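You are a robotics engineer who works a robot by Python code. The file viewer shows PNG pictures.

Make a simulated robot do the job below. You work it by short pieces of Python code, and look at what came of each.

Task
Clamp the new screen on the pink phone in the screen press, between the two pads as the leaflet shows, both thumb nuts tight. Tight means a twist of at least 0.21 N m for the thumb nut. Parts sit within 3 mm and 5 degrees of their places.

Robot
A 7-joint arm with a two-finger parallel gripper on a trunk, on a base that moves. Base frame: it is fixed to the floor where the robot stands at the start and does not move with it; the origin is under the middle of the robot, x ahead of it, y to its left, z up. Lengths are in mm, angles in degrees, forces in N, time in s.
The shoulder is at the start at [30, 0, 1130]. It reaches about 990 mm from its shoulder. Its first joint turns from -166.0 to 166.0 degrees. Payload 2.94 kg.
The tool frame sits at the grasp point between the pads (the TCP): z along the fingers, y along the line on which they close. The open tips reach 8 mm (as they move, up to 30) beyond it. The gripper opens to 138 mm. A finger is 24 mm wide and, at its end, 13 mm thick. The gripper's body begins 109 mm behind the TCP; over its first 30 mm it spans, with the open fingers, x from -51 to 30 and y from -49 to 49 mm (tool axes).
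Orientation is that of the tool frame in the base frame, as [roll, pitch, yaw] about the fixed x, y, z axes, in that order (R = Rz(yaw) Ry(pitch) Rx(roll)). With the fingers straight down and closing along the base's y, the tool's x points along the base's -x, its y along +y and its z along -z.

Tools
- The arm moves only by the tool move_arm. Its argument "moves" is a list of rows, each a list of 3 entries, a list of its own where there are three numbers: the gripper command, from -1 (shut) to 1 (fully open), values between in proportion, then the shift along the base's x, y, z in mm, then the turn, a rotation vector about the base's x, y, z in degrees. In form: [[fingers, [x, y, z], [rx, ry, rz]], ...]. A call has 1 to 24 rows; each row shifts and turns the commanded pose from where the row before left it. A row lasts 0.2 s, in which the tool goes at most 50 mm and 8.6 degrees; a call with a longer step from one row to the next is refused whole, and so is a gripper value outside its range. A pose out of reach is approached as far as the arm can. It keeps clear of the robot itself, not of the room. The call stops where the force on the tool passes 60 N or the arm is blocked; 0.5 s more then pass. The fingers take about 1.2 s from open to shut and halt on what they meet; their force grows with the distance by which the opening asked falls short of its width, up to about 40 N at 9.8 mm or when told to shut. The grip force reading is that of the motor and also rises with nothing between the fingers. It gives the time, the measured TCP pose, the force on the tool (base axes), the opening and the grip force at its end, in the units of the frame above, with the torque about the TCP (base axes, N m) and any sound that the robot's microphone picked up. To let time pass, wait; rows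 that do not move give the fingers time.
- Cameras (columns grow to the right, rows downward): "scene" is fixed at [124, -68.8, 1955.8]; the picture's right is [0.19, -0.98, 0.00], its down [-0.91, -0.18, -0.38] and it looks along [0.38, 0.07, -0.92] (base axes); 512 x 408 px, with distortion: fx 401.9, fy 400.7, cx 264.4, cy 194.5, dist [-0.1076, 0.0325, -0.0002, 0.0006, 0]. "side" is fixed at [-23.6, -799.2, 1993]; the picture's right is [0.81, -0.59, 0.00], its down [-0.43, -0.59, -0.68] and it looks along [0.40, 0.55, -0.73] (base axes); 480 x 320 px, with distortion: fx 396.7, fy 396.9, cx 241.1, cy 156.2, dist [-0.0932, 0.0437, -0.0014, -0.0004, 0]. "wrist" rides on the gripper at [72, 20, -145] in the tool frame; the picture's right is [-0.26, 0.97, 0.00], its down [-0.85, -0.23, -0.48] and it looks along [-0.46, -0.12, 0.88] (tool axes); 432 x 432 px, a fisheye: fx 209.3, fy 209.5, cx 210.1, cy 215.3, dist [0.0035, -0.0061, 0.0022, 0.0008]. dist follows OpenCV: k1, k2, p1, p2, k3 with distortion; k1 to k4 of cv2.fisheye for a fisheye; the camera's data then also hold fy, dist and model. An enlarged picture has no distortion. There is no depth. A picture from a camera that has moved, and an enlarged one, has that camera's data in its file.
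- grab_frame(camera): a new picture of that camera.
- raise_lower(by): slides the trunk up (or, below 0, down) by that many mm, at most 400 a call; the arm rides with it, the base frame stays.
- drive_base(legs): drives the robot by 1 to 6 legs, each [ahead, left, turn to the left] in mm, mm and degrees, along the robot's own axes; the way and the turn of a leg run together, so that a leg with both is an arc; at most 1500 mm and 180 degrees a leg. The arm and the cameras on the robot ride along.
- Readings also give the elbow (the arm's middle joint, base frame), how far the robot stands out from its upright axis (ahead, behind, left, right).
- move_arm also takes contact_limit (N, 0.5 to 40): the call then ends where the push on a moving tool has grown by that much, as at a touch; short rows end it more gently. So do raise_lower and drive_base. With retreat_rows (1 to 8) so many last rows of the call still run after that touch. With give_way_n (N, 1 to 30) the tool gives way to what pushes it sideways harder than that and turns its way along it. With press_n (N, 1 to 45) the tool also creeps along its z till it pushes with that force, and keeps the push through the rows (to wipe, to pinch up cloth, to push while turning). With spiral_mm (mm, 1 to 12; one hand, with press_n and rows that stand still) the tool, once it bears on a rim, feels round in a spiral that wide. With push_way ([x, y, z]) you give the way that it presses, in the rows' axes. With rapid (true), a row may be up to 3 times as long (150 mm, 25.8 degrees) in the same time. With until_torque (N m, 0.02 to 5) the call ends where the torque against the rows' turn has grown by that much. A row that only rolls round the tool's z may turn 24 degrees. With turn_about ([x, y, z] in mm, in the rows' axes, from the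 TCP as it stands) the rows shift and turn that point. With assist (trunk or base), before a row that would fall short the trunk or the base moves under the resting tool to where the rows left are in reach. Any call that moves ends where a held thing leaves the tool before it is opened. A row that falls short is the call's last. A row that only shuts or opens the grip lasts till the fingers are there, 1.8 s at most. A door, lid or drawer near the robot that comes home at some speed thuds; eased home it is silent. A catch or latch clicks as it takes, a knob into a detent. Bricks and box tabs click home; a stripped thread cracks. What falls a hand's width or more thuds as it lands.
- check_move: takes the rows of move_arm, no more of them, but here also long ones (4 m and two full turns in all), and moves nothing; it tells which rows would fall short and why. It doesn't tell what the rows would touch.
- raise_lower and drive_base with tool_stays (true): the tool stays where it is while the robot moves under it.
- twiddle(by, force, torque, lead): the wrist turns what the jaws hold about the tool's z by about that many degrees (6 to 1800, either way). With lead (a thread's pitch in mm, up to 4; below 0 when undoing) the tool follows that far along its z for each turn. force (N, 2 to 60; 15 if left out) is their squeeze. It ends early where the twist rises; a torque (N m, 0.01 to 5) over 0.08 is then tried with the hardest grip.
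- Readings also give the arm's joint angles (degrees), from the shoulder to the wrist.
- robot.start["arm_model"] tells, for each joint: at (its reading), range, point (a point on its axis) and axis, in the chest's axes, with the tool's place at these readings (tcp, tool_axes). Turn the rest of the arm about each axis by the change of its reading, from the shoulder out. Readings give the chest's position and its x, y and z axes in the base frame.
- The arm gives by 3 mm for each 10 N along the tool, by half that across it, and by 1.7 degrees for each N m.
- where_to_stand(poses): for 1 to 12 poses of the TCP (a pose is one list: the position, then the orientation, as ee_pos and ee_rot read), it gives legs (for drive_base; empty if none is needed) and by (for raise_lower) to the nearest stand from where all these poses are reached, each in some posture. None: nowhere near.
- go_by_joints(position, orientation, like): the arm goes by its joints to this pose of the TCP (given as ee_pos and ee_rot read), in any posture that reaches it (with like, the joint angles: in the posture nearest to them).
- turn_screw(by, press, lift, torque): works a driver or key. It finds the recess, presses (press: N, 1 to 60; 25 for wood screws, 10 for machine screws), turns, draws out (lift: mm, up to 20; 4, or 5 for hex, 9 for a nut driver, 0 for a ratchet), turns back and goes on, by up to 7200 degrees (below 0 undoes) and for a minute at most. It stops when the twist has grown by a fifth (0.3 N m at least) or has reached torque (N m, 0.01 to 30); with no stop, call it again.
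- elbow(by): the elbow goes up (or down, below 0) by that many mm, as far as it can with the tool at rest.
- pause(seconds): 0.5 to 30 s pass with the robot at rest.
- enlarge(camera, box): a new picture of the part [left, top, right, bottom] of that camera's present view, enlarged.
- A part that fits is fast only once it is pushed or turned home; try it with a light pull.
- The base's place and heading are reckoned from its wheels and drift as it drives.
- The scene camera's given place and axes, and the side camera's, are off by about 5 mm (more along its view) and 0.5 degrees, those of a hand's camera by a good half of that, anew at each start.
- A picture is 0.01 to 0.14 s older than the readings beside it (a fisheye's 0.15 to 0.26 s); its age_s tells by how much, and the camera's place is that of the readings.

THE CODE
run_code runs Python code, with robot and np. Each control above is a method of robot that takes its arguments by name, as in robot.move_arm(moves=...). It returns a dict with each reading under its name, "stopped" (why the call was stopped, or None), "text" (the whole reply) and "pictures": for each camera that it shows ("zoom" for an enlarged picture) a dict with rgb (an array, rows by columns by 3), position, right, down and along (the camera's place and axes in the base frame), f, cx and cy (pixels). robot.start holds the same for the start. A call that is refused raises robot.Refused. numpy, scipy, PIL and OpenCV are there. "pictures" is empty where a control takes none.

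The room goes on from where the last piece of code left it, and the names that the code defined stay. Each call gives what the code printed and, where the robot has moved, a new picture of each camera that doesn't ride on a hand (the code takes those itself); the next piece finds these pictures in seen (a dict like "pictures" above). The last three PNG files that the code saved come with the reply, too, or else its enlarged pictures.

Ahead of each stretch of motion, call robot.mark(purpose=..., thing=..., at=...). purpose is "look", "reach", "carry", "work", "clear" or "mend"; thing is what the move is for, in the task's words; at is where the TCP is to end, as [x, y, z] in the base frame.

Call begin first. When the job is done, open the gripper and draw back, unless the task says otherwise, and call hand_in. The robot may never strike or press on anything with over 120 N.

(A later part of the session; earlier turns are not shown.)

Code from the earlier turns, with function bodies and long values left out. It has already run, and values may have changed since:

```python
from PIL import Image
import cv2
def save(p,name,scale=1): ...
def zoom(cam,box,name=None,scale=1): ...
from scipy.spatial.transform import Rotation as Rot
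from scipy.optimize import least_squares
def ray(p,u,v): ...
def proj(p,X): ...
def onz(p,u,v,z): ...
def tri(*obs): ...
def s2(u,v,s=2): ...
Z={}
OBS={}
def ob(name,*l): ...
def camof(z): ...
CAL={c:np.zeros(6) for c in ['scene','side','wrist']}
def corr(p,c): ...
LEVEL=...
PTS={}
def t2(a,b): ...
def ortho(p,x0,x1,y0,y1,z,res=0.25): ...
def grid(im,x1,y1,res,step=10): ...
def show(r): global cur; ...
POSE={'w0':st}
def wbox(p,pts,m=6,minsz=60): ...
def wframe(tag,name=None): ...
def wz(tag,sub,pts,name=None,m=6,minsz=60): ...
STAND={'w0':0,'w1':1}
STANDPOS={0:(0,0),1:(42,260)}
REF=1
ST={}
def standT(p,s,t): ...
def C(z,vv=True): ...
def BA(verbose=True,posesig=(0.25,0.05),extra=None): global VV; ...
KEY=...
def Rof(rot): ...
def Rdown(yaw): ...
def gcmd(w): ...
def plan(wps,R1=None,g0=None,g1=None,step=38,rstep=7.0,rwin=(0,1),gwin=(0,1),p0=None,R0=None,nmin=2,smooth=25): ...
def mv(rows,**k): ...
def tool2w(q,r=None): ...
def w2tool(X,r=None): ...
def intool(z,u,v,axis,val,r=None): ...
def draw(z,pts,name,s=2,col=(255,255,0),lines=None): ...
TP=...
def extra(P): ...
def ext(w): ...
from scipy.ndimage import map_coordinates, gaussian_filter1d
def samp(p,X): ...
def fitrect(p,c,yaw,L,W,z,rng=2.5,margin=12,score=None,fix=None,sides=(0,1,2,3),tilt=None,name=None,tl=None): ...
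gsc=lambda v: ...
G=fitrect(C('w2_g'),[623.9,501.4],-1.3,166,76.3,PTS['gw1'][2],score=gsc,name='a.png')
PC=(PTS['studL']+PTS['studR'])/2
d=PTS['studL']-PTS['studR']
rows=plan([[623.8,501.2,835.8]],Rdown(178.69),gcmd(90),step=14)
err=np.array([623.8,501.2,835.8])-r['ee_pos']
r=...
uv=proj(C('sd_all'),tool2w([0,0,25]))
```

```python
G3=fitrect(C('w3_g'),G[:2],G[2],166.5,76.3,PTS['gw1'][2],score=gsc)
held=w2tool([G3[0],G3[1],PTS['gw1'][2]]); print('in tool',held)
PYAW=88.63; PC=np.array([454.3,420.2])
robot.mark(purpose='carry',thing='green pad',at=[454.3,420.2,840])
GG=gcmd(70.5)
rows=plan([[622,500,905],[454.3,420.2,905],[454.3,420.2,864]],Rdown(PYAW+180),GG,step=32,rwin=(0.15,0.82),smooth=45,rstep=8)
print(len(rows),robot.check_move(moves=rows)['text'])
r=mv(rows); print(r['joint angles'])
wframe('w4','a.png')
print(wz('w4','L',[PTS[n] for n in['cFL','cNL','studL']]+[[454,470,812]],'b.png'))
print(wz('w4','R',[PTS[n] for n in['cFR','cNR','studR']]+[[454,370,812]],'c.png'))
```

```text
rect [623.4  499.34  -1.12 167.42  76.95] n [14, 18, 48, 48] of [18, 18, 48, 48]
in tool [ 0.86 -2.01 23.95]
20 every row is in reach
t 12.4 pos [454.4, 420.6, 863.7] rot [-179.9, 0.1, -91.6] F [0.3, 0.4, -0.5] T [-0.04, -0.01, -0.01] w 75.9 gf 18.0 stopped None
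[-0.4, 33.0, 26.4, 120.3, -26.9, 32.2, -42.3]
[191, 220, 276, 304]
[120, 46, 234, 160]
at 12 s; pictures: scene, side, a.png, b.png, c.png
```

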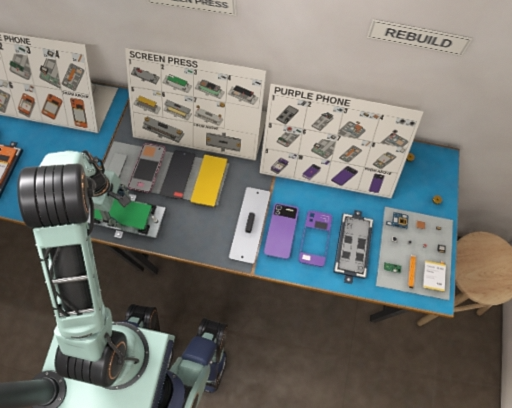

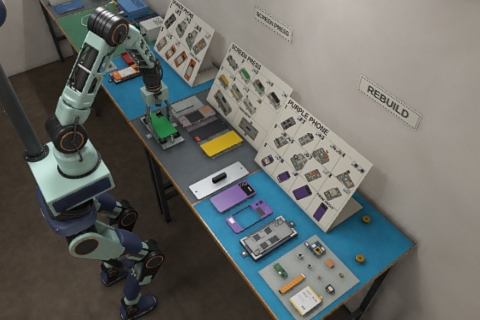

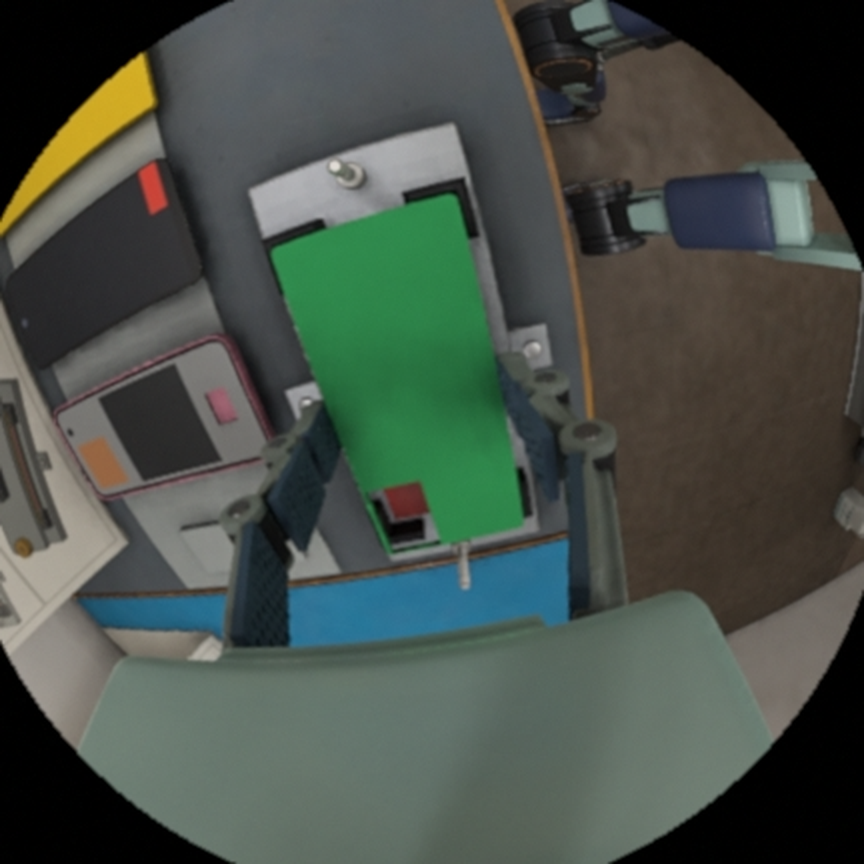

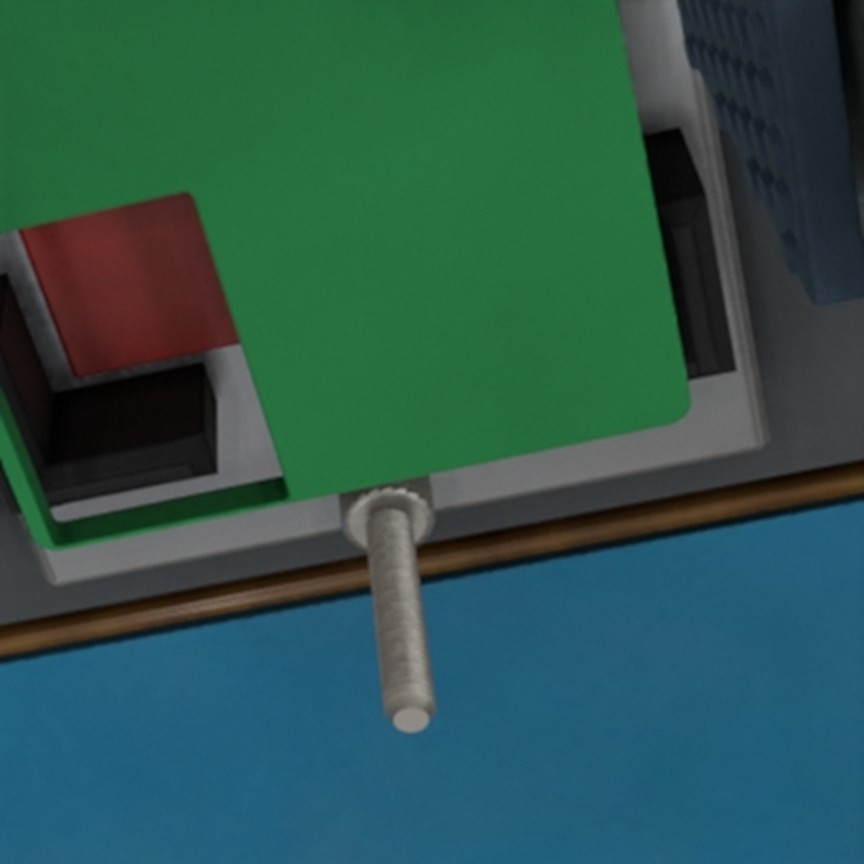

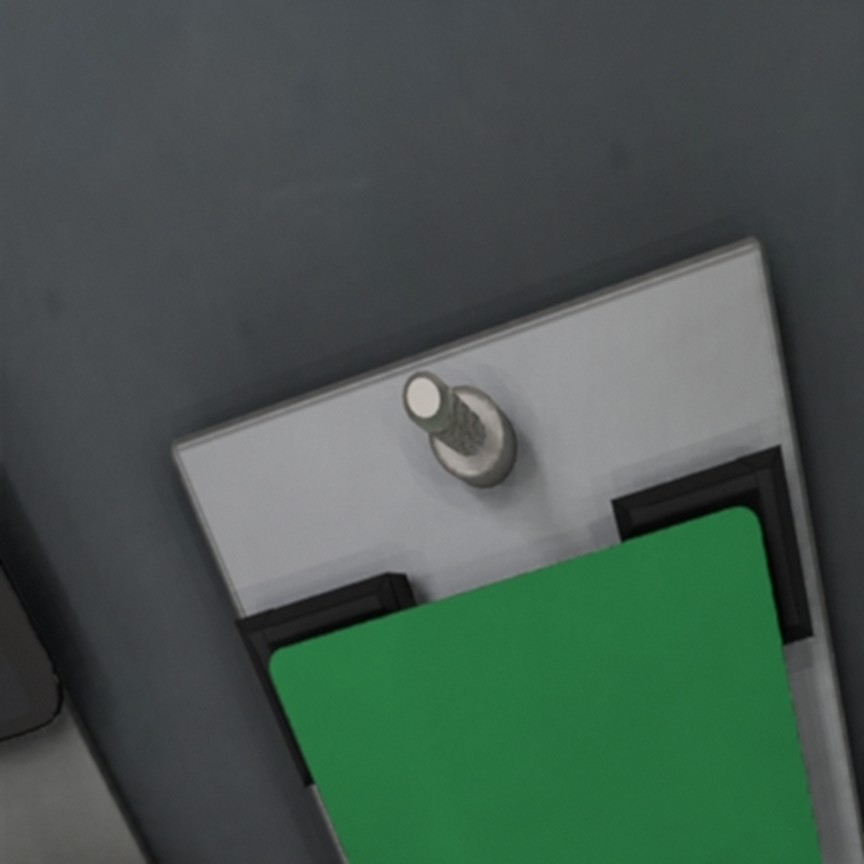

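```python
for n,uv in dict(bat4=(129,439),rackNL=(601,145),rackFL=(694,703),or1=(306,811),bat1=(None,None)).items():
    if uv[0]: ob(n,('w3_g',*uv))
for n,uv in dict(studL=(411,720),cFL=(56,582),cNL=(765,445),red1=(76,377)).items(): ob(n,('w4_L',*uv))
for n,uv in dict(studR=(423,397),cFR=(174,446),cNR=(757,240)).items(): ob(n,('w4_R',*uv))
for z in ['w3_g','w4_L','w4_R']:
    for n in OBS:
        if z in OBS[n]: print(z,n,(proj(C(z),PTS[n])-OBS[n][z]), onz(C(z),*OBS[n][z],PTS[n][2])-PTS[n])
wz('w4','g',[tool2w([sx*84,sy*39,24]) for sx in(1,-1) for sy in (1,-1)],'a.png')
wz('w4','ph',[[704,437,815],[536,440,815],[534,360,815],[702,357,815]],'b.png')
wz('w4','s',[[702,330,811],[536,334,811],[534,255,811],[700,253,811]],'c.png')
def toolcam(z):
    r=POSE[z.split('_')[0]]; p=dict(C(z,vv=False)); p=corr(Z[z],CAL['wrist']); Ri=Rof(r['ee_rot']).inv()
    p['position']=w2tool(p['position'],r)
    for k in('right','down','along'): p[k]=Ri.apply(p[k])
    return p
for z in['w2_g','w3_g','w4_g']:
    p=toolcam(z); print(p['position'],p['along'],p['right'])
for z in['w3_g','w4_g']:
    fitrect(toolcam(z),[0.5,-1],0,166.5,76.3,23.2,score=gsc)
```

```text
w3_g bat4 [3.44 0.78] [-0.77 -1.33  0.  ]
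w3_g or1 [ 2.81 -1.  ] [ 0.3  -1.95  0.  ]
w3_g rackNL [2.56 2.19] [-1.07 -0.87  0.  ]
w3_g rackFL [0.97 0.14] [-0.27 -0.55  0.  ]
w4_L studL [ 6.   -5.77] [1.74 1.46 0.  ]
w4_L red1 [ 6.38 -4.89] [2.1  1.09 0.  ]
w4_L cFL [ 4.33 -1.29] [1.31 0.14 0.  ]
w4_L cNL [ 2.28 -1.82] [0.67 0.47 0.  ]
w4_R studR [9.05 3.44] [ 1.91 -1.3   0.  ]
w4_R cFR [5.93 3.1 ] [ 1.45 -1.31  0.  ]
w4_R cNR [4.78 4.22] [ 1.16 -1.37  0.  ]
[  73.94   22.79 -142.58] [-0.46 -0.13  0.88] [-0.26  0.97  0.  ]
[  75.38   20.67 -143.35] [-0.46 -0.12  0.88] [-0.26  0.97  0.  ]
[  76.27   21.44 -144.11] [-0.46 -0.12  0.88] [-0.26  0.97  0.  ]
rect [  1.21  -1.95  -0.17 166.64  76.65] n [18, 13, 48, 48] of [18, 18, 48, 48]
rect [  1.1   -1.27  -0.12 167.8   77.02] n [18, 13, 40, 43] of [18, 18, 48, 48]
at 12 s; pictures: a.png, b.png, c.png
```

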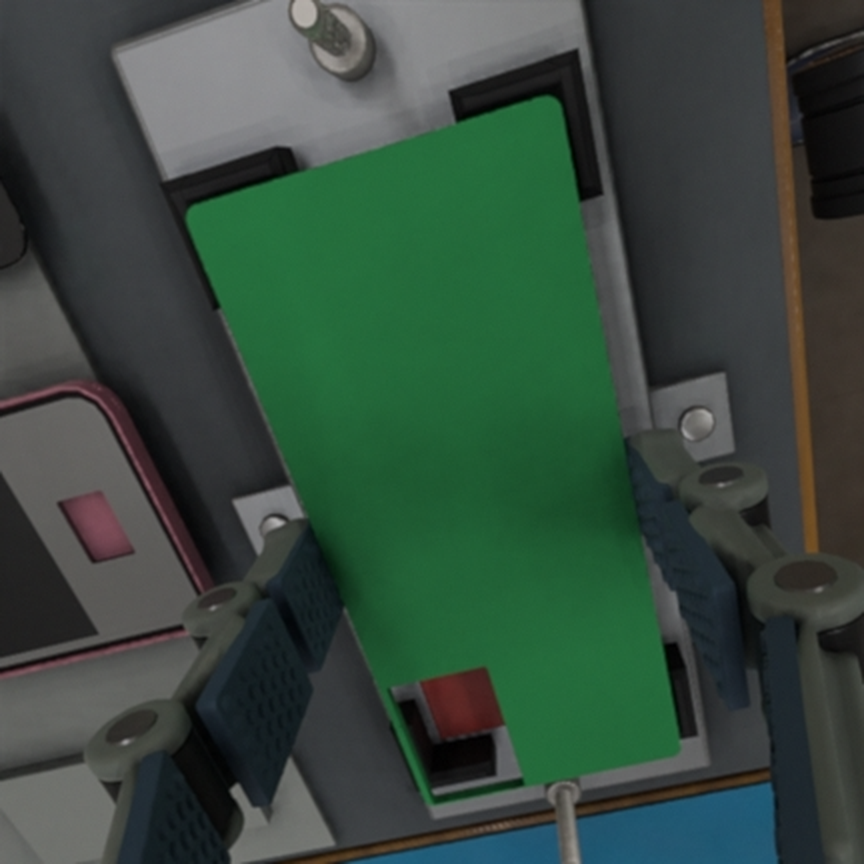

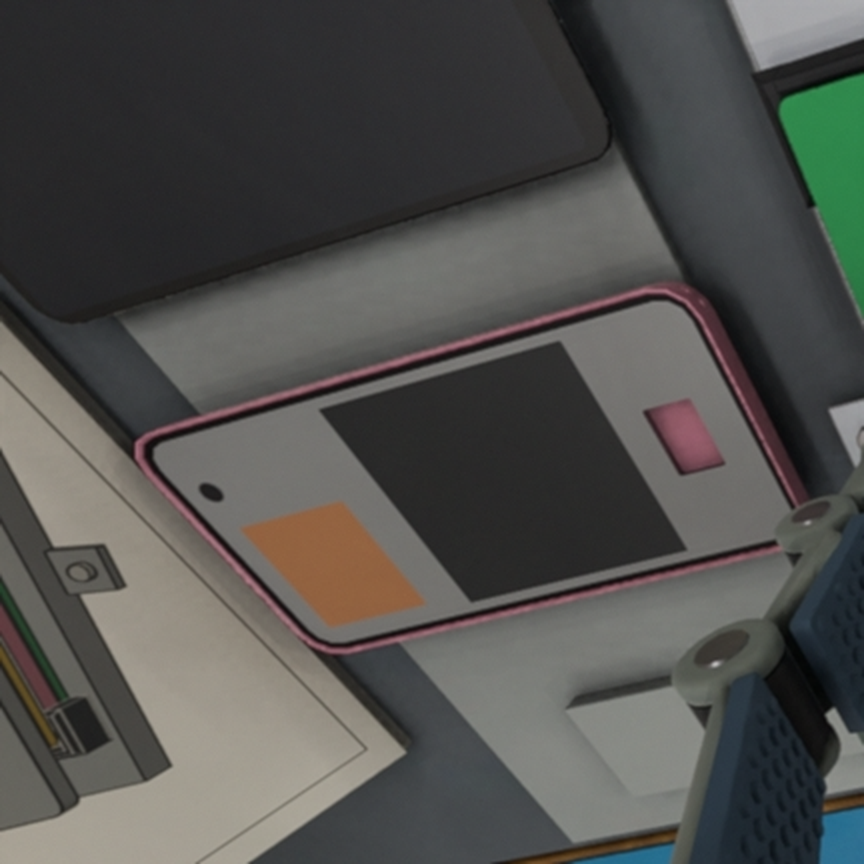

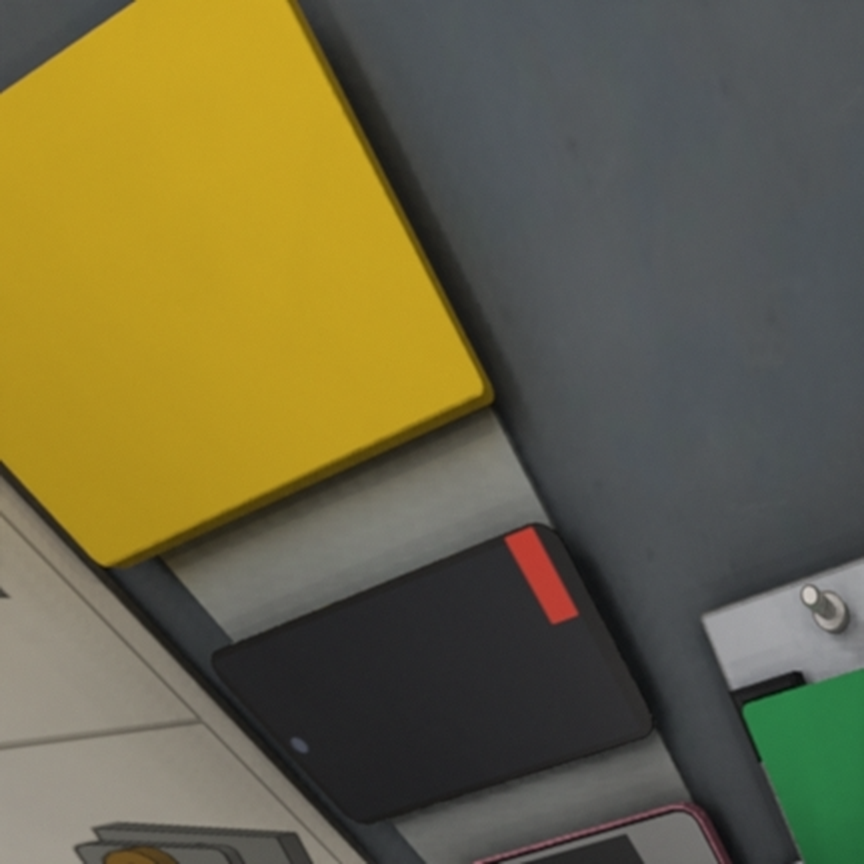

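```python
r=robot.grab_frame(camera='wrist'); print(r['text'], r.keys())
for z in Z:
    if camof(z)=='wrist':
        v=z.split('_')[0]; p=Z[z]; rr=POSE[v]; Ri=Rof(rr['ee_rot']).inv()
        print(z,p['position'],w2tool(p['position'],rr),np.round(Ri.apply(p['along'])*100,2),np.round(Ri.apply(p['right'])*100,2),p['age_s'])
print(r['pictures']['wrist']['position'])
```

```text
taken dict_keys(['stopped', 'text', 'taken', 'pictures'])
w0_press [ 218.   343.3 1303.2] [  73.35   18.9  -145.17] [-45.94 -12.5   87.93] [-26.15  96.52   0.04] 0.233
w0_gp [ 218.   343.3 1303.2] [  73.35   18.9  -145.17] [-45.94 -12.5   87.93] [-26.15  96.52   0.04] 0.233
w0_sy [ 218.   343.3 1303.2] [  73.35   18.9  -145.17] [-45.94 -12.5   87.93] [-26.15  96.52   0.04] 0.233
w1_all [ 260.7  604.1 1304.3] [  72.19   20.07 -146.57] [-46.15 -12.4   87.85] [-26.19  96.51  -0.13] 0.237
w1_press [ 260.7  604.1 1304.3] [  72.19   20.07 -146.57] [-46.15 -12.4   87.85] [-26.19  96.51  -0.13] 0.237
w1_gp [ 260.7  604.1 1304.3] [  72.19   20.07 -146.57] [-46.15 -12.4   87.85] [-26.19  96.51  -0.13] 0.237
w2_all [ 554.2  522.3 1017.6] [  71.4    21.13 -145.14] [-45.9  -12.71  87.93] [-26.43  96.44   0.13] 0.241
w2_g [ 554.2  522.3 1017.6] [  71.4    21.13 -145.14] [-45.9  -12.71  87.93] [-26.43  96.44   0.13] 0.241
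w2_p [ 554.2  522.3 1017.6] [  71.4    21.13 -145.14] [-45.9  -12.71  87.93] [-26.43  96.44   0.13] 0.241
w2_fL [ 554.2  522.3 1017.6] [  71.4    21.13 -145.14] [-45.9  -12.71  87.93] [-26.43  96.44   0.13] 0.241
w2_fR [ 554.2  522.3 1017.6] [  71.4    21.13 -145.14] [-45.9  -12.71  87.93] [-26.43  96.44   0.13] 0.241
w1_fake [ 260.7  604.1 1304.3] [  72.19   20.07 -146.57] [-46.15 -12.4   87.85] [-26.19  96.51  -0.13] 0.233
w2_fRb [ 554.2  522.3 1017.6] [  71.4    21.13 -145.14] [-45.9  -12.71  87.93] [-26.43  96.44   0.13] 0.241
w1_fakeb [ 260.7  604.1 1304.3] [  72.19   20.07 -146.57] [-46.15 -12.4   87.85] [-26.19  96.51  -0.13] 0.233
w1_pressb [ 260.7  604.1 1304.3] [  72.19   20.07 -146.57] [-46.15 -12.4   87.85] [-26.19  96.51  -0.13] 0.237
w3_all [551.9 521.1 982.1] [  72.83   19.02 -145.9 ] [-45.84 -12.51  87.99] [-26.18  96.51   0.1 ] 0.23
w3_g [551.9 521.1 982.1] [  72.83   19.02 -145.9 ] [-45.84 -12.51  87.99] [-26.18  96.51   0.1 ] 0.23
w4_all [ 432.3  347.2 1010.2] [  73.73   19.79 -146.66] [-46.05 -12.55  87.88] [-26.27  96.48   0.02] 0.224
w4_L [ 432.3  347.2 1010.2] [  73.73   19.79 -146.66] [-46.05 -12.55  87.88] [-26.27  96.48   0.02] 0.224
w4_R [ 432.3  347.2 1010.2] [  73.73   19.79 -146.66] [-46.05 -12.55  87.88] [-26.27  96.48   0.02] 0.224
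w4_g [ 432.3  347.2 1010.2] [  73.73   19.79 -146.66] [-46.05 -12.55  87.88] [-26.27  96.48   0.02] 0.224
w4_ph [ 432.3  347.2 1010.2] [  73.73   19.79 -146.66] [-46.05 -12.55  87.88] [-26.27  96.48   0.02] 0.224
w4_s [ 432.3  347.2 1010.2] [  73.73   19.79 -146.66] [-46.05 -12.55  87.88] [-26.27  96.48   0.02] 0.224
[ 432.3  347.2 1010.2]
at 12 s; pictures: none, as the robot has not moved
```

```python
for n,uv in dict(bat1=(472,602),bat2=(320,409),bat3=(561,342),bat4=(688,549),or1=(331,627),or3=(340,501),or4=(426,604),pcam=(210,492),lfS=(407,749)).items(): ob(n,('w4_ph',*uv))
for n,uv in dict(scam=(299,745),tab1=(553,625),tab2=(579,616),tab3=(533,528),tab4=(504,538),cFR=(701,615),studR=(809,594)).items(): ob(n,('w4_s',*uv))
ob('boltN',('w4_g',697,422))
for n in TP: OBS.pop(n,None)
TOBS=[ # picture, view, u,v, sx, sy
('w2_fL','w2',361,298,1,1),('w2_fL','w2',404,586,-1,1),('w2_fR','w2',394,307,1,-1),('w2_fR','w2',501,555,-1,-1),
('sd_f2','w2',416,361,1,1),('sd_f2','w2',466,343,-1,1),('sc_f2','w2',358,485,1,1),('sc_f2','w2',390,411,-1,1),
('w0_press','w0',695,286,1,1),('w0_press','w0',715,513,-1,1),('w1_press','w1',179,552,1,-1),('w1_press','w1',271,724,-1,-1)]
def camR(p):
    R=np.stack([p['right'],p['down'],p['along']],1).astype(float);U,_,Vt=np.linalg.svd(R);return U@Vt
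vs=['w0','w1','w2','w3','w4']
firstz=lambda v:[z for z in Z if z.startswith(v+'_')][0]
HE_R=Rot.from_matrix(np.array([Rof(POSE[v]['ee_rot']).inv().as_matrix()@camR(Z[firstz(v)]) for v in vs])).mean().as_matrix()
HE_p=np.array([72,20,-145.]); print(HE_R)
HE=np.zeros(6); VV={}; TPAR=np.array([12,0.6,8,25.8])
def tcam(z,he=None):
    he=HE if he is None else he
    q=dict(Z[z]); R=HE_R@Rot.from_rotvec(np.radians(he[3:])).as_matrix(); q['position']=HE_p+he[:3]; q['right'],q['down'],q['along']=R.T; return q
def vpose(v,d=None,s=None):
    r=POSE[v]; d=VV.get(v,np.zeros(6)) if d is None else d
    p=np.array(r['ee_pos'])+d[:3]; R=Rot.from_rotvec(np.radians(d[3:])).as_matrix()@Rof(r['ee_rot']).as_matrix()
    sid=STAND.get(v,REF)
    if sid!=REF:
        t=ST.get(sid,np.zeros(6)) if s is None else s
        c=np.array([*STANDPOS[sid],1000.]);Rs=Rot.from_rotvec(np.radians([t[4],t[5],t[2]])).as_matrix()
        p=Rs@(p-c)+c+[t[0],t[1],t[3]]; R=Rs@R
    return p,R
def place(q,p,R):
    q=dict(q); q['position']=p+R@q['position']
    for k in('right','down','along'): q[k]=R@q[k]
    return q
def C(z):
    c=camof(z)
    if c!='wrist': return corr(Z[z],CAL[c])
    return place(tcam(z),*vpose(z.split('_')[0]))
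def stated(v):
    """offset of the tool pose implied by the camera's stated pose"""
    p=Z[firstz(v)]; r=POSE[v]; R=camR(p)@HE_R.T; R0=Rof(r['ee_rot']).as_matrix()
    return np.r_[np.array(p['position'])-R@HE_p-r['ee_pos'],np.degrees(Rot.from_matrix(R@R0.T).as_rotvec())]
def BA(verbose=True,s1=(0.35,0.08),s2_=(1.0,0.08)):
    global VV,HE,TPAR
    names=[n for n in OBS if len(OBS[n])>=2]
    X0=[PTS[n] if n in PTS else tri(*[(C(z),*uv) for z,uv in OBS[n].items()])[0] for n in names]
    views=sorted({z.split('_')[0] for n in names for z in OBS[n] if camof(z)=='wrist'})
    stands=sorted({STAND.get(v,REF) for v in views}-{REF})
    zs=sorted({z for n in names for z in OBS[n]})
    nv=len(views); ns=len(stands); o=22+6*nv+6*ns
    idx={z:[i for i,n in enumerate(names) if z in OBS[n]] for z in zs}
    uv={z:np.array([OBS[names[i]][z] for i in idx[z]]) for z in zs}
    LV=[[names.index(n) for n in g if n in names] for g in LEVEL]
    sv={v:stated(v) for v in views}
    def res(x,split=False):
        cal={'scene':x[:6],'side':x[6:12]}; he=x[12:18]; tp=x[18:22]
        vv={v:x[22+6*i:28+6*i] for i,v in enumerate(views)}
        ss={s:x[22+6*nv+6*i:28+6*nv+6*i] for i,s in enumerate(stands)}
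        vp={v:vpose(v,vv[v],ss.get(STAND.get(v,REF))) for v in views}
        P=x[o:].reshape(-1,3); out=[];d={}
        for z in zs:
            p=place(tcam(z,he),*vp[z.split('_')[0]]) if camof(z)=='wrist' else corr(Z[z],cal[camof(z)])
            e=proj(p,P[idx[z]])-uv[z]; out.append(e.ravel()/0.55); d[z]=e
        te=[]
        for z,v,u_,v_,sx,sy in TOBS:
            w=POSE[v]['grip_width']; q=np.array([sx*tp[0],sy*(w/2+tp[1]),tp[2] if w>130 else tp[3]])
            e=(proj(tcam(z,he),q) if camof(z)=='wrist' else proj(corr(Z[z],cal[camof(z)]),vp[v][0]+vp[v][1]@q))-s2(u_,v_)
            out.append(e/1.2); te.append(e)
        out.append((tp-[12,0,8,25.8])/[0.4,0.7,0.6,2])
        for c in cal: out.append(cal[c]/np.array([5,5,7,.45,.45,.45]))
        out.append(he/np.array([2.5,2.5,3,.28,.28,.28]))
        for v in views:
            out.append(vv[v]/np.repeat(s1,3)); out.append((vv[v]-sv[v])/np.repeat(s2_,3))
        for s in stands: out.append(ss[s]/np.array([6,6,.6,.3,.03,.03]))
        for ii in LV:
            if len(ii)>1: out.append((P[ii,2]-P[ii,2].mean())/0.2)
        if split: return d,te
        return np.concatenate(out)
    x0=np.concatenate([CAL['scene'],CAL['side'],HE,TPAR]+[VV.get(v,np.zeros(6)) for v in views]+[ST.get(s,np.zeros(6)) for s in stands]+X0)
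    s=least_squares(res,x0,loss='soft_l1',f_scale=2,x_scale='jac',max_nfev=25,ftol=1e-5)
    x=s.x; CAL['scene']=x[:6];CAL['side']=x[6:12];HE=x[12:18];TPAR=x[18:22]
    VV={v:x[22+6*i:28+6*i] for i,v in enumerate(views)}
    for i,t in enumerate(stands): ST[t]=x[22+6*nv+6*i:28+6*nv+6*i]
    P=x[o:].reshape(-1,3)
    sd=np.sqrt(np.diag(np.linalg.inv(s.jac.T@s.jac)))
    for n,X in zip(names,P): PTS[n]=X
    d,te=res(x,True)
    print('cost',s.cost,len(s.fun)-len(x),'HE',HE,sd[12:18],'TPAR',TPAR)
    for v in views: print(v,VV[v],'stated',sv[v])
    for t in stands: print('stand',t,ST[t])
    for z in zs:
        for i,e in zip(idx[z],d[z]):
            if np.hypot(*e)>1.6: print('  big',names[i],z,e)
    for i,n in enumerate(names):
        if verbose is True or (verbose and n in verbose): print(n,P[i],sd[o+3*i:o+3+3*i])
BA(False,s1=(1.0,0.08),s2_=(0.35,0.08))
BA(KEY)
```

```text
[[-0.26 -0.85 -0.46]
 [ 0.96 -0.23 -0.13]
 [ 0.   -0.48  0.88]]
cost 135.8532203247492 347 HE [ 1.84  2.33  2.21  0.16 -0.04 -0.41] [0.32 0.21 0.75 0.05 0.05 0.07] TPAR [12.08  0.28  8.06 24.58]
w0 [-1.26 -0.93  0.39  0.02 -0.04  0.03] stated [-1.4  -1.04  0.14 -0.    0.03  0.05]
w1 [ 0.4   0.52  1.4   0.04 -0.09  0.05] stated [ 0.09  0.29  1.69  0.07 -0.11  0.03]
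w2 [-0.1  -0.05  0.65 -0.1   0.09 -0.03] stated [ 0.49  0.85  0.11 -0.05  0.03 -0.11]
w3 [-0.59 -0.73  0.48  0.    0.06  0.02] stated [-1.08 -0.94  0.78 -0.01  0.1   0.04]
w4 [-0.08 -1.32  0.85  0.02 -0.   -0.01] stated [ 0.19 -1.63  1.72  0.05 -0.01 -0.01]
stand 0 [ 3.05  1.34  0.    0.22  0.02 -0.03]
cost 129.42142587302956 347 HE [ 2.35  2.45  1.5   0.13 -0.03 -0.39] [0.31 0.21 0.75 0.05 0.05 0.07] TPAR [12.14  0.58  8.06 24.76]
w0 [-0.13 -0.1   0.1   0.02 -0.02  0.03] stated [-1.4  -1.04  0.14 -0.    0.03  0.05]
w1 [ 0.45  0.51  0.15  0.06 -0.12  0.06] stated [ 0.09  0.29  1.69  0.07 -0.11  0.03]
w2 [-0.01  0.13  0.18 -0.08  0.07 -0.03] stated [ 0.49  0.85  0.11 -0.05  0.03 -0.11]
w3 [-0.3  -0.4  -0.15 -0.    0.07  0.02] stated [-1.08 -0.94  0.78 -0.01  0.1   0.04]
w4 [-0.19 -0.4   0.11  0.   -0.02 -0.02] stated [ 0.19 -1.63  1.72  0.05 -0.01 -0.01]
stand 0 [ 1.98  1.   -0.01  0.07  0.01 -0.01]
studL [457.08 524.51 856.48] [0.31 0.31 0.79]
studR [452.11 316.69 856.39] [0.34 0.34 0.79]
red3 [464.83 459.69 813.35] [0.32 0.31 0.81]
cFR [500.63 302.54 812.83] [0.36 0.34 0.81]
cNR [403.06 304.8  812.81] [0.37 0.37 0.81]
cFL [506.05 536.08 812.89] [0.32 0.29 0.8 ]
bat1 [647.77 429.67 816.79] [0.4  0.33 0.82]
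bat3 [575.44 368.26 816.79] [0.34 0.31 0.81]
gw1 [662.27 492.71 813.5 ] [0.44 0.32 0.88]
cNL [408.55 538.3  812.9 ] [0.34 0.34 0.8 ]
scam [691.74 293.79 812.25] [0.48 0.41 0.83]
tab1 [556.82 288.47 812.25] [0.4  0.37 0.82]
rackNR [540.74 149.05 802.6 ] [0.56 0.52 0.89]
holeF [604.97  35.87 807.43] [0.77 0.71 1.2 ]
holeN [396.52  41.   807.41] [0.7 0.7 1.2]
nutF [ 820.91 -427.5   816.79] [1.44 1.32 1.68]
nutN [ 685.92 -521.45  816.76] [1.44 1.4  1.68]
at 12 s; pictures: none, as the robot has not moved
```

```python
G=fitrect(C('w2_g'),[623.9,501.4],-1.3,166,76.3,PTS['gw1'][2],score=gsc)
p3,R3=vpose('w3'); print('pad in tool by w2:',R3.T@(np.r_[G[:2],PTS['gw1'][2]]-p3))
for z in['w3_g','w4_g']:
    for zt in (22.4,23.4): H=fitrect(tcam(z),[0.5,-1],0,166.5,76.3,zt,score=gsc)
PC=(PTS['studL']+PTS['studR'])[:2]/2; PZ=np.mean([PTS[n][2] for n in['cFR','cNR','cFL','cNL']]); print(PC,PZ,np.mean([PTS[n] for n in['cFR','cNR','cFL','cNL']],0))
Image.fromarray(grid(ortho(C('w4_R'),395,515,290,365,PZ+14,0.12),515,365,0.12)).save('a.png')
Image.fromarray(grid(ortho(C('w2_p'),385,530,285,550,PZ,0.22),530,550,0.22)).save('b.png')
```

```text
rect [623.85 501.38  -1.33 166.41  76.19] n [16, 18, 48, 48] of [18, 18, 48, 48]
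pad in tool by w2: [ 0.13  0.46 22.45]
rect [ -0.01  -0.34  -0.05 166.34  76.43] n [18, 12, 48, 48] of [18, 18, 48, 48]
rect [ -0.43  -0.48  -0.05 167.29  76.88] n [18, 11, 48, 48] of [18, 18, 48, 48]
rect [ -0.1   -0.28  -0.03 166.38  76.38] n [18, 11, 41, 46] of [18, 18, 48, 48]
rect [ -0.54  -0.4   -0.06 167.35  76.82] n [18, 12, 39, 43] of [18, 18, 48, 48]
[454.6 420.6] 812.8568599920816 [454.57 420.43 812.86]
at 12 s; pictures: a.png, b.png
```

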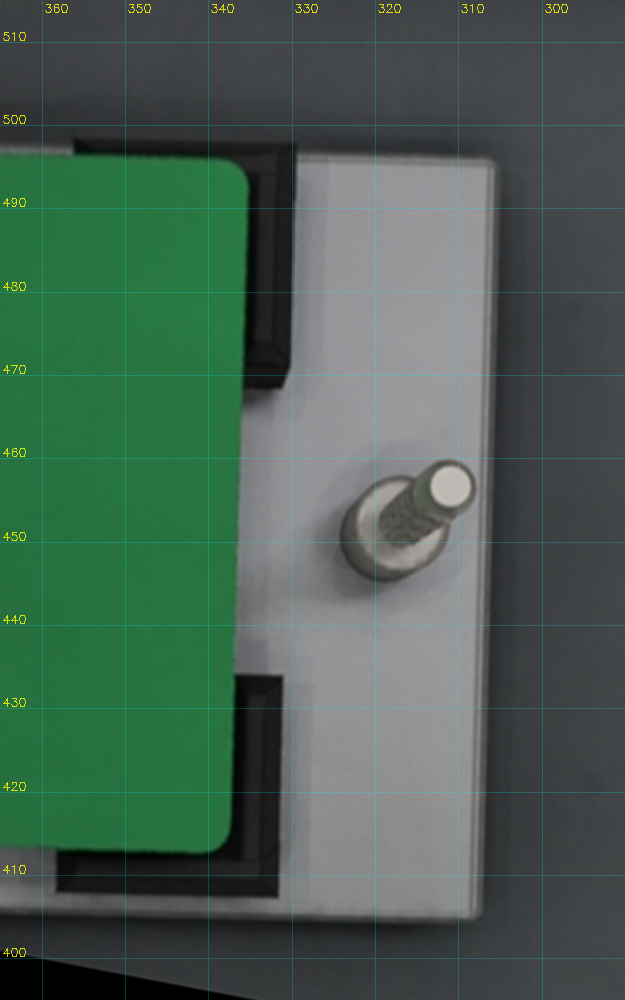

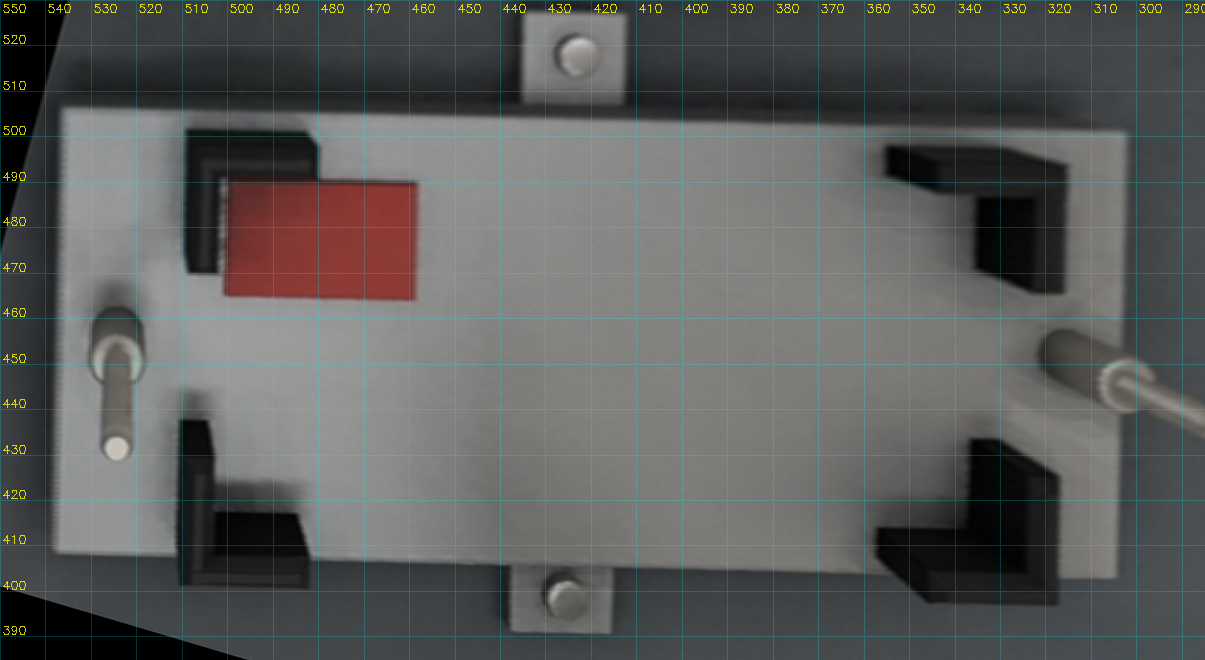

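```python
def descend(dxy,z,dyaw,g,limit=5,step=4.5,last=1.0,drot=None,**k):
    dz=z-cur['ee_pos'][2]; st_=[]; rem=-dz; s=last
    while rem>1e-6:
        a=min(s,rem); st_.append(a); rem-=a; s=min(step,s*1.5)
    st_=st_[::-1]; rows=[]; m=min(2,len(st_))
    dr=np.array([0,0,dyaw]) if drot is None else np.array(drot)
    for i,a in enumerate(st_):
        f=1/m if i<m else 0
        rows.append([g,[float(dxy[0]*f),float(dxy[1]*f),float(-a)],[float(v*f) for v in dr]])
    r=mv(rows,contact_limit=limit,**k); return r
robot.mark(purpose='carry',thing='green pad',at=[454.4,420.4,840.4])
r=descend([0.1,0.2],840.4,0.2,GG); print(r['text'])
wframe('w5'); wz('w5','g',[tool2w([sx*100,sy*45,24]) for sx in(1,-1) for sy in (1,-1)],'a.png')
Z['sd_5']=zoom('side',[132,100,212,154],'b.png',2)
fitrect(tcam('w5_g'),[0,-0.3],0,166.4,76.3,22.4,score=gsc)
```

```text
t 14.6 pos [454.8, 418.6, 841.6] rot [-179.9, 0.1, -91.5] F [0.4, 0.7, 0.4] T [0.01, 0.05, 0.04] w 75.9 gf 18.2 stopped stopped in row 8: the force on the tool changed by as much as was asked; the commanded pose now lies on the row's line, as far along as the tool got
time_s: 14.6
ee_pos: [454.8, 418.6, 841.6]
ee_rot: [-179.9, 0.1, -91.5]
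wrist_force: [0.4, 0.7, 0.4]
wrist_torque: [0.01, 0.05, 0.04]
grip_width: 75.9
grip_force: 18.2
joint angles: [-2.3, 35.9, 24.1, 120.1, -29.0, 29.5, -40.6]
elbow: [307.2, 282.5, 1400.9]
joints allow a turn about the tool's z of: [290.0, -160.0]
trunk travel left (down, up): [-350.0, 104.0]
robot x, y, heading: [44.5, 262.8, -0.4]
stands out: [472.0, 283.0, 283.0, 283.0]
chest position: [42.6, 259.2, 1130.4]
chest axes: [[1.0, -0.0011, 0.0], [0.0011, 1.0, 0.0], [0.0, 0.0, 1.0]]
stopped in row 8: the force on the tool changed by as much as was asked; the commanded pose now lies on the row's line, as far along as the tool got
rect [  0.42  -0.29  -0.08 165.32  76.26] n [18, 9, 41, 40] of [18, 18, 48, 48]
at 15 s; pictures: scene, side, a.png, b.png
```

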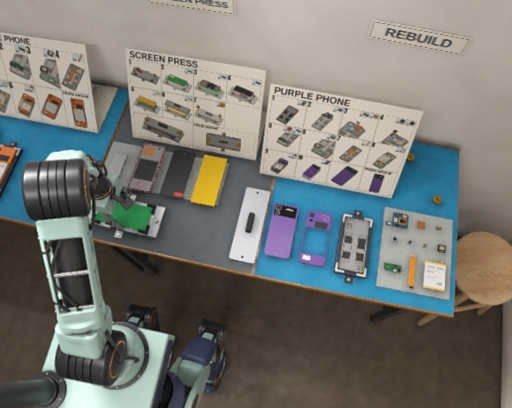

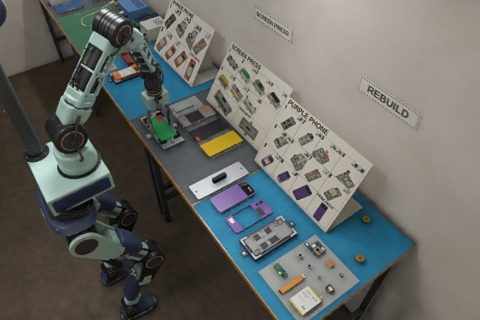

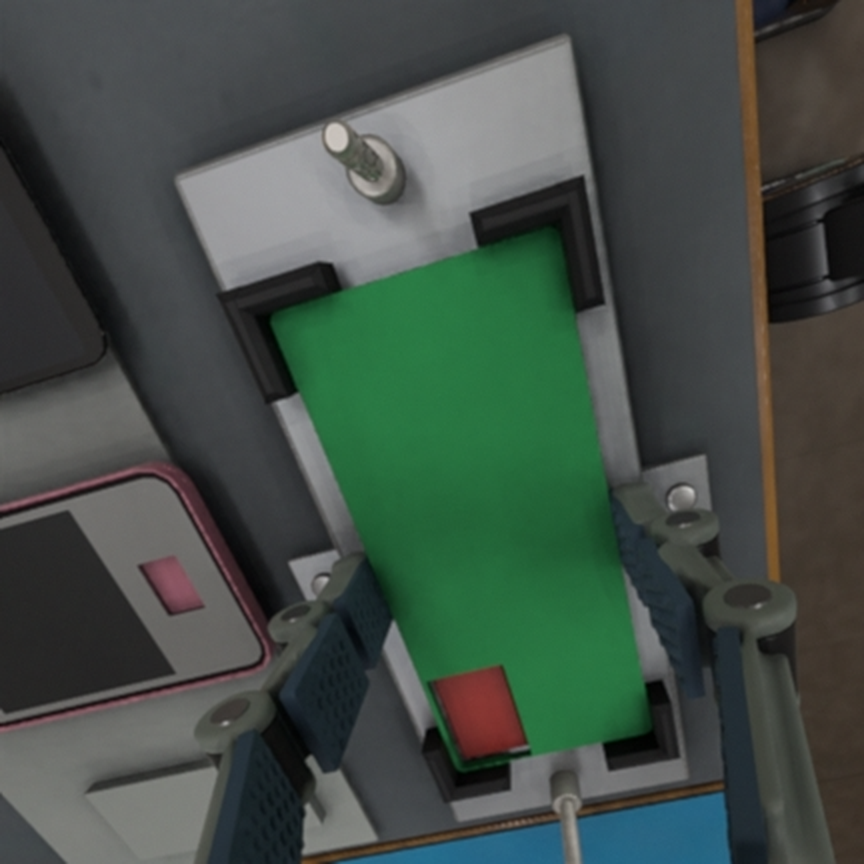

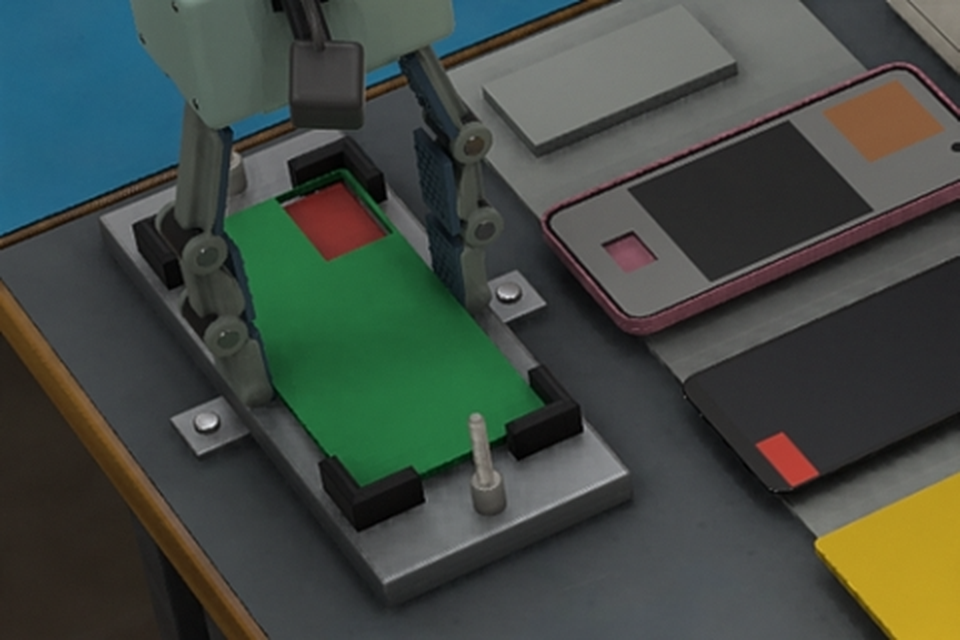

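```python
def resect(v,obs,verbose=True,rs=0.1):
    """obs: list of (picture,name,u,v) in doubled pixels; gives tool pose offset vs reading"""
    def res(d):
        p,R=vpose(v,d)
        return np.r_[np.concatenate([(proj(place(tcam(z),p,R),PTS[n])-s2(a,b))/0.5 for z,n,a,b in obs]),d[:3]/10,d[3:]/rs]
    s=least_squares(res,np.zeros(6),loss='soft_l1',f_scale=2); VV[v]=s.x
    if verbose: print(v,'offset',s.x,'pose',vpose(v)[0],'stated',stated(v),'res',np.round(s.fun[:-6]*0.5,1))
    return s.x
resect('w5',[('w5_g','studR',336,137),('w5_g','cFR',175,178),('w5_g','cNR',568,34),('w5_g','boltN',681,496),('w5_g','cNL',689,778),('w5_g','cFL',455,820),('w5_g','bat4',175,674),('w5_g','bat3',69,511)])
```

```text
w5 offset [-0.47  1.97  0.2   0.04  0.04 -0.09] pose [454.33 420.57 841.8 ] stated [-0.11  1.22  1.03 -0.08  0.08  0.04] res [-0.1 -0.2 -0.4 -0.7 -0.3  0.8  0.4  0.9 -0.5  0.1  1.8  0.4  0.4 -0.7 -0.  -0.3]
at 15 s; pictures: none, as the robot has not moved
```

```python
lum=lambda v: v.min(1)
zph=PTS['bat1'][2]
for z in ['w4_ph','sc_gp','w1_gp','w0_gp']:
    x=fitrect(C(z),[621.3,398.2],-1.35,159,69.5,zph,score=lum,rng=1.5,name='a.png' if z=='w4_ph' else None)
b=np.array([PTS[n] for n in['bat1','bat2','bat3','bat4']]); print(b.mean(0))
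Image.fromarray(grid(ortho(C('w4_ph'),525,715,345,450,zph,0.2),715,450,0.2)).save('b.png')
```

```text
rect [621.62 398.64  -1.37 159.73  69.83] n [16, 16, 46, 46] of [16, 16, 46, 46]
rect [621.38 398.9   -1.38 159.78  69.61] n [16, 16, 46, 46] of [16, 16, 46, 46]
rect [621.29 398.34  -1.3  159.49  69.79] n [15, 16, 46, 46] of [16, 16, 46, 46]
rect [621.22 398.39  -1.36 159.14  69.84] n [14, 16, 46, 46] of [16, 16, 46, 46]
[611.54 398.87 816.79]
at 15 s; pictures: a.png, b.png
```

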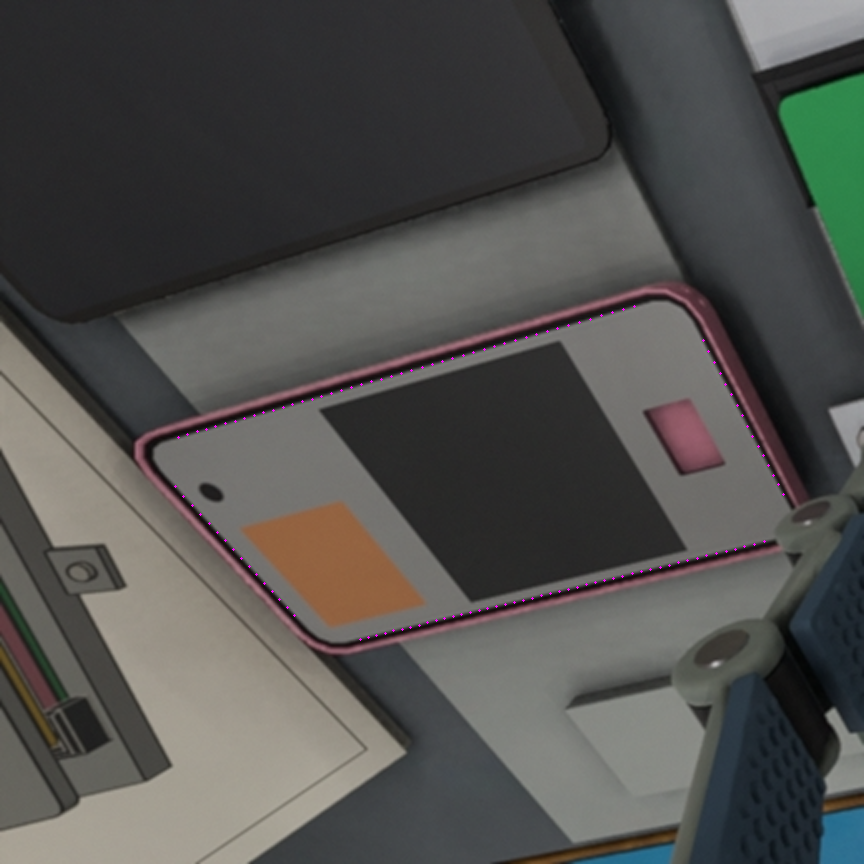

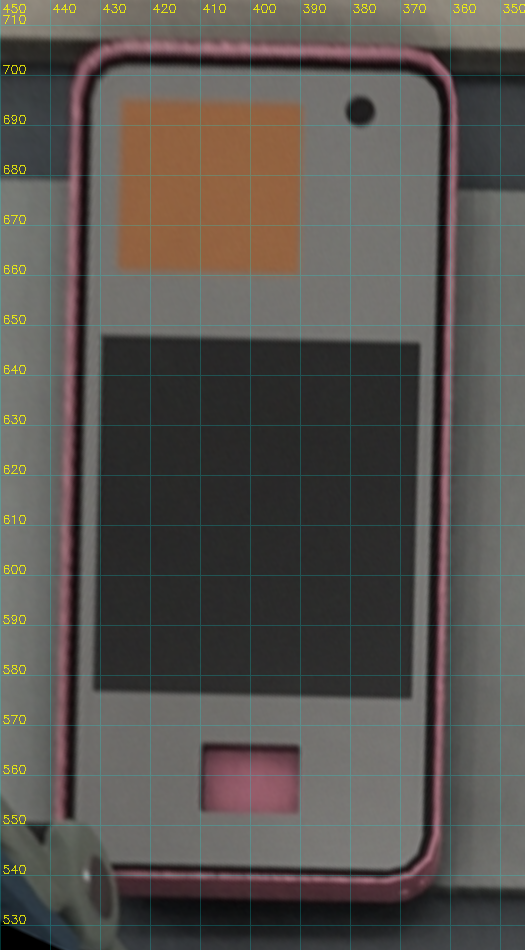

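```python
EP,_R=vpose('w5'); ER=Rot.from_matrix(_R)
def mv(rows,**k):
    global EP,ER
    r=show(robot.move_arm(moves=rows,**k))
    for g,d,w in rows: EP=EP+np.array(d); ER=Rot.from_rotvec(np.radians(w))*ER
    if r['stopped']: EP=np.array([EP[0],EP[1],r['ee_pos'][2]]) if np.hypot(*(EP[:2]-r['ee_pos'][:2]))<3 else np.array(r['ee_pos'])
    print('   est',EP,ER.as_euler('xyz',degrees=True))
    return r
def P_(wps,R1=None,g0=None,g1=None,**k): return plan(wps,R1,g0,g1,p0=EP,R0=ER,**k)
def grip(w): return mv([[gcmd(w),[0,0,0],[0,0,0]]])
robot.mark(purpose='clear',thing='green pad',at=[454.3,420.6,842])
grip(90)
robot.mark(purpose='reach',thing='pink phone',at=[621.4,398.6,837.9])
rows=P_([[454.5,420.5,888],[621.4,398.6,888],[621.4,398.6,837.9]],Rdown(178.64),gcmd(90),step=36,rwin=(0.1,0.82),smooth=35,rstep=8.3)
print(len(rows)); r=mv(rows)
wframe('w6'); wz('w6','ph',[[706,440,817],[536,442,817],[534,358,817],[704,355,817]],'a.png')
wz('w6','p',[PTS[n] for n in ['cFL','cNL','studL','cFR','cNR','studR']],'b.png')
Z['sd_6']=zoom('side',[132,100,212,154],'c.png',2)
fitrect(tcam('w6_ph'),[0,0],0,159.7,69.8,EP[2]-zph,score=lum,rng=1.5)
```

```text
t 15.2 pos [454.7, 418.5, 841.5] rot [-180.0, 0.1, -91.5] F [0.1, 0.6, 0.7] T [0.03, -0.03, 0.0] w 90.1 gf 0.0 stopped None
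   est [454.33 420.57 841.8 ] [-179.94    0.14  -91.59]
18
t 19.1 pos [619.7, 397.5, 837.7] rot [-179.8, -0.1, 179.1] F [0.7, 0.5, 0.5] T [-0.02, -0.04, 0.0] w 90.1 gf 0.1 stopped None
   est [621.4 398.6 837.9] [180.     0.   178.64]
rect [ -0.22   0.06   0.41 158.96  69.47] n [16, 16, 46, 46] of [16, 16, 46, 46]
at 19 s; pictures: scene, side, a.png, b.png, c.png
```

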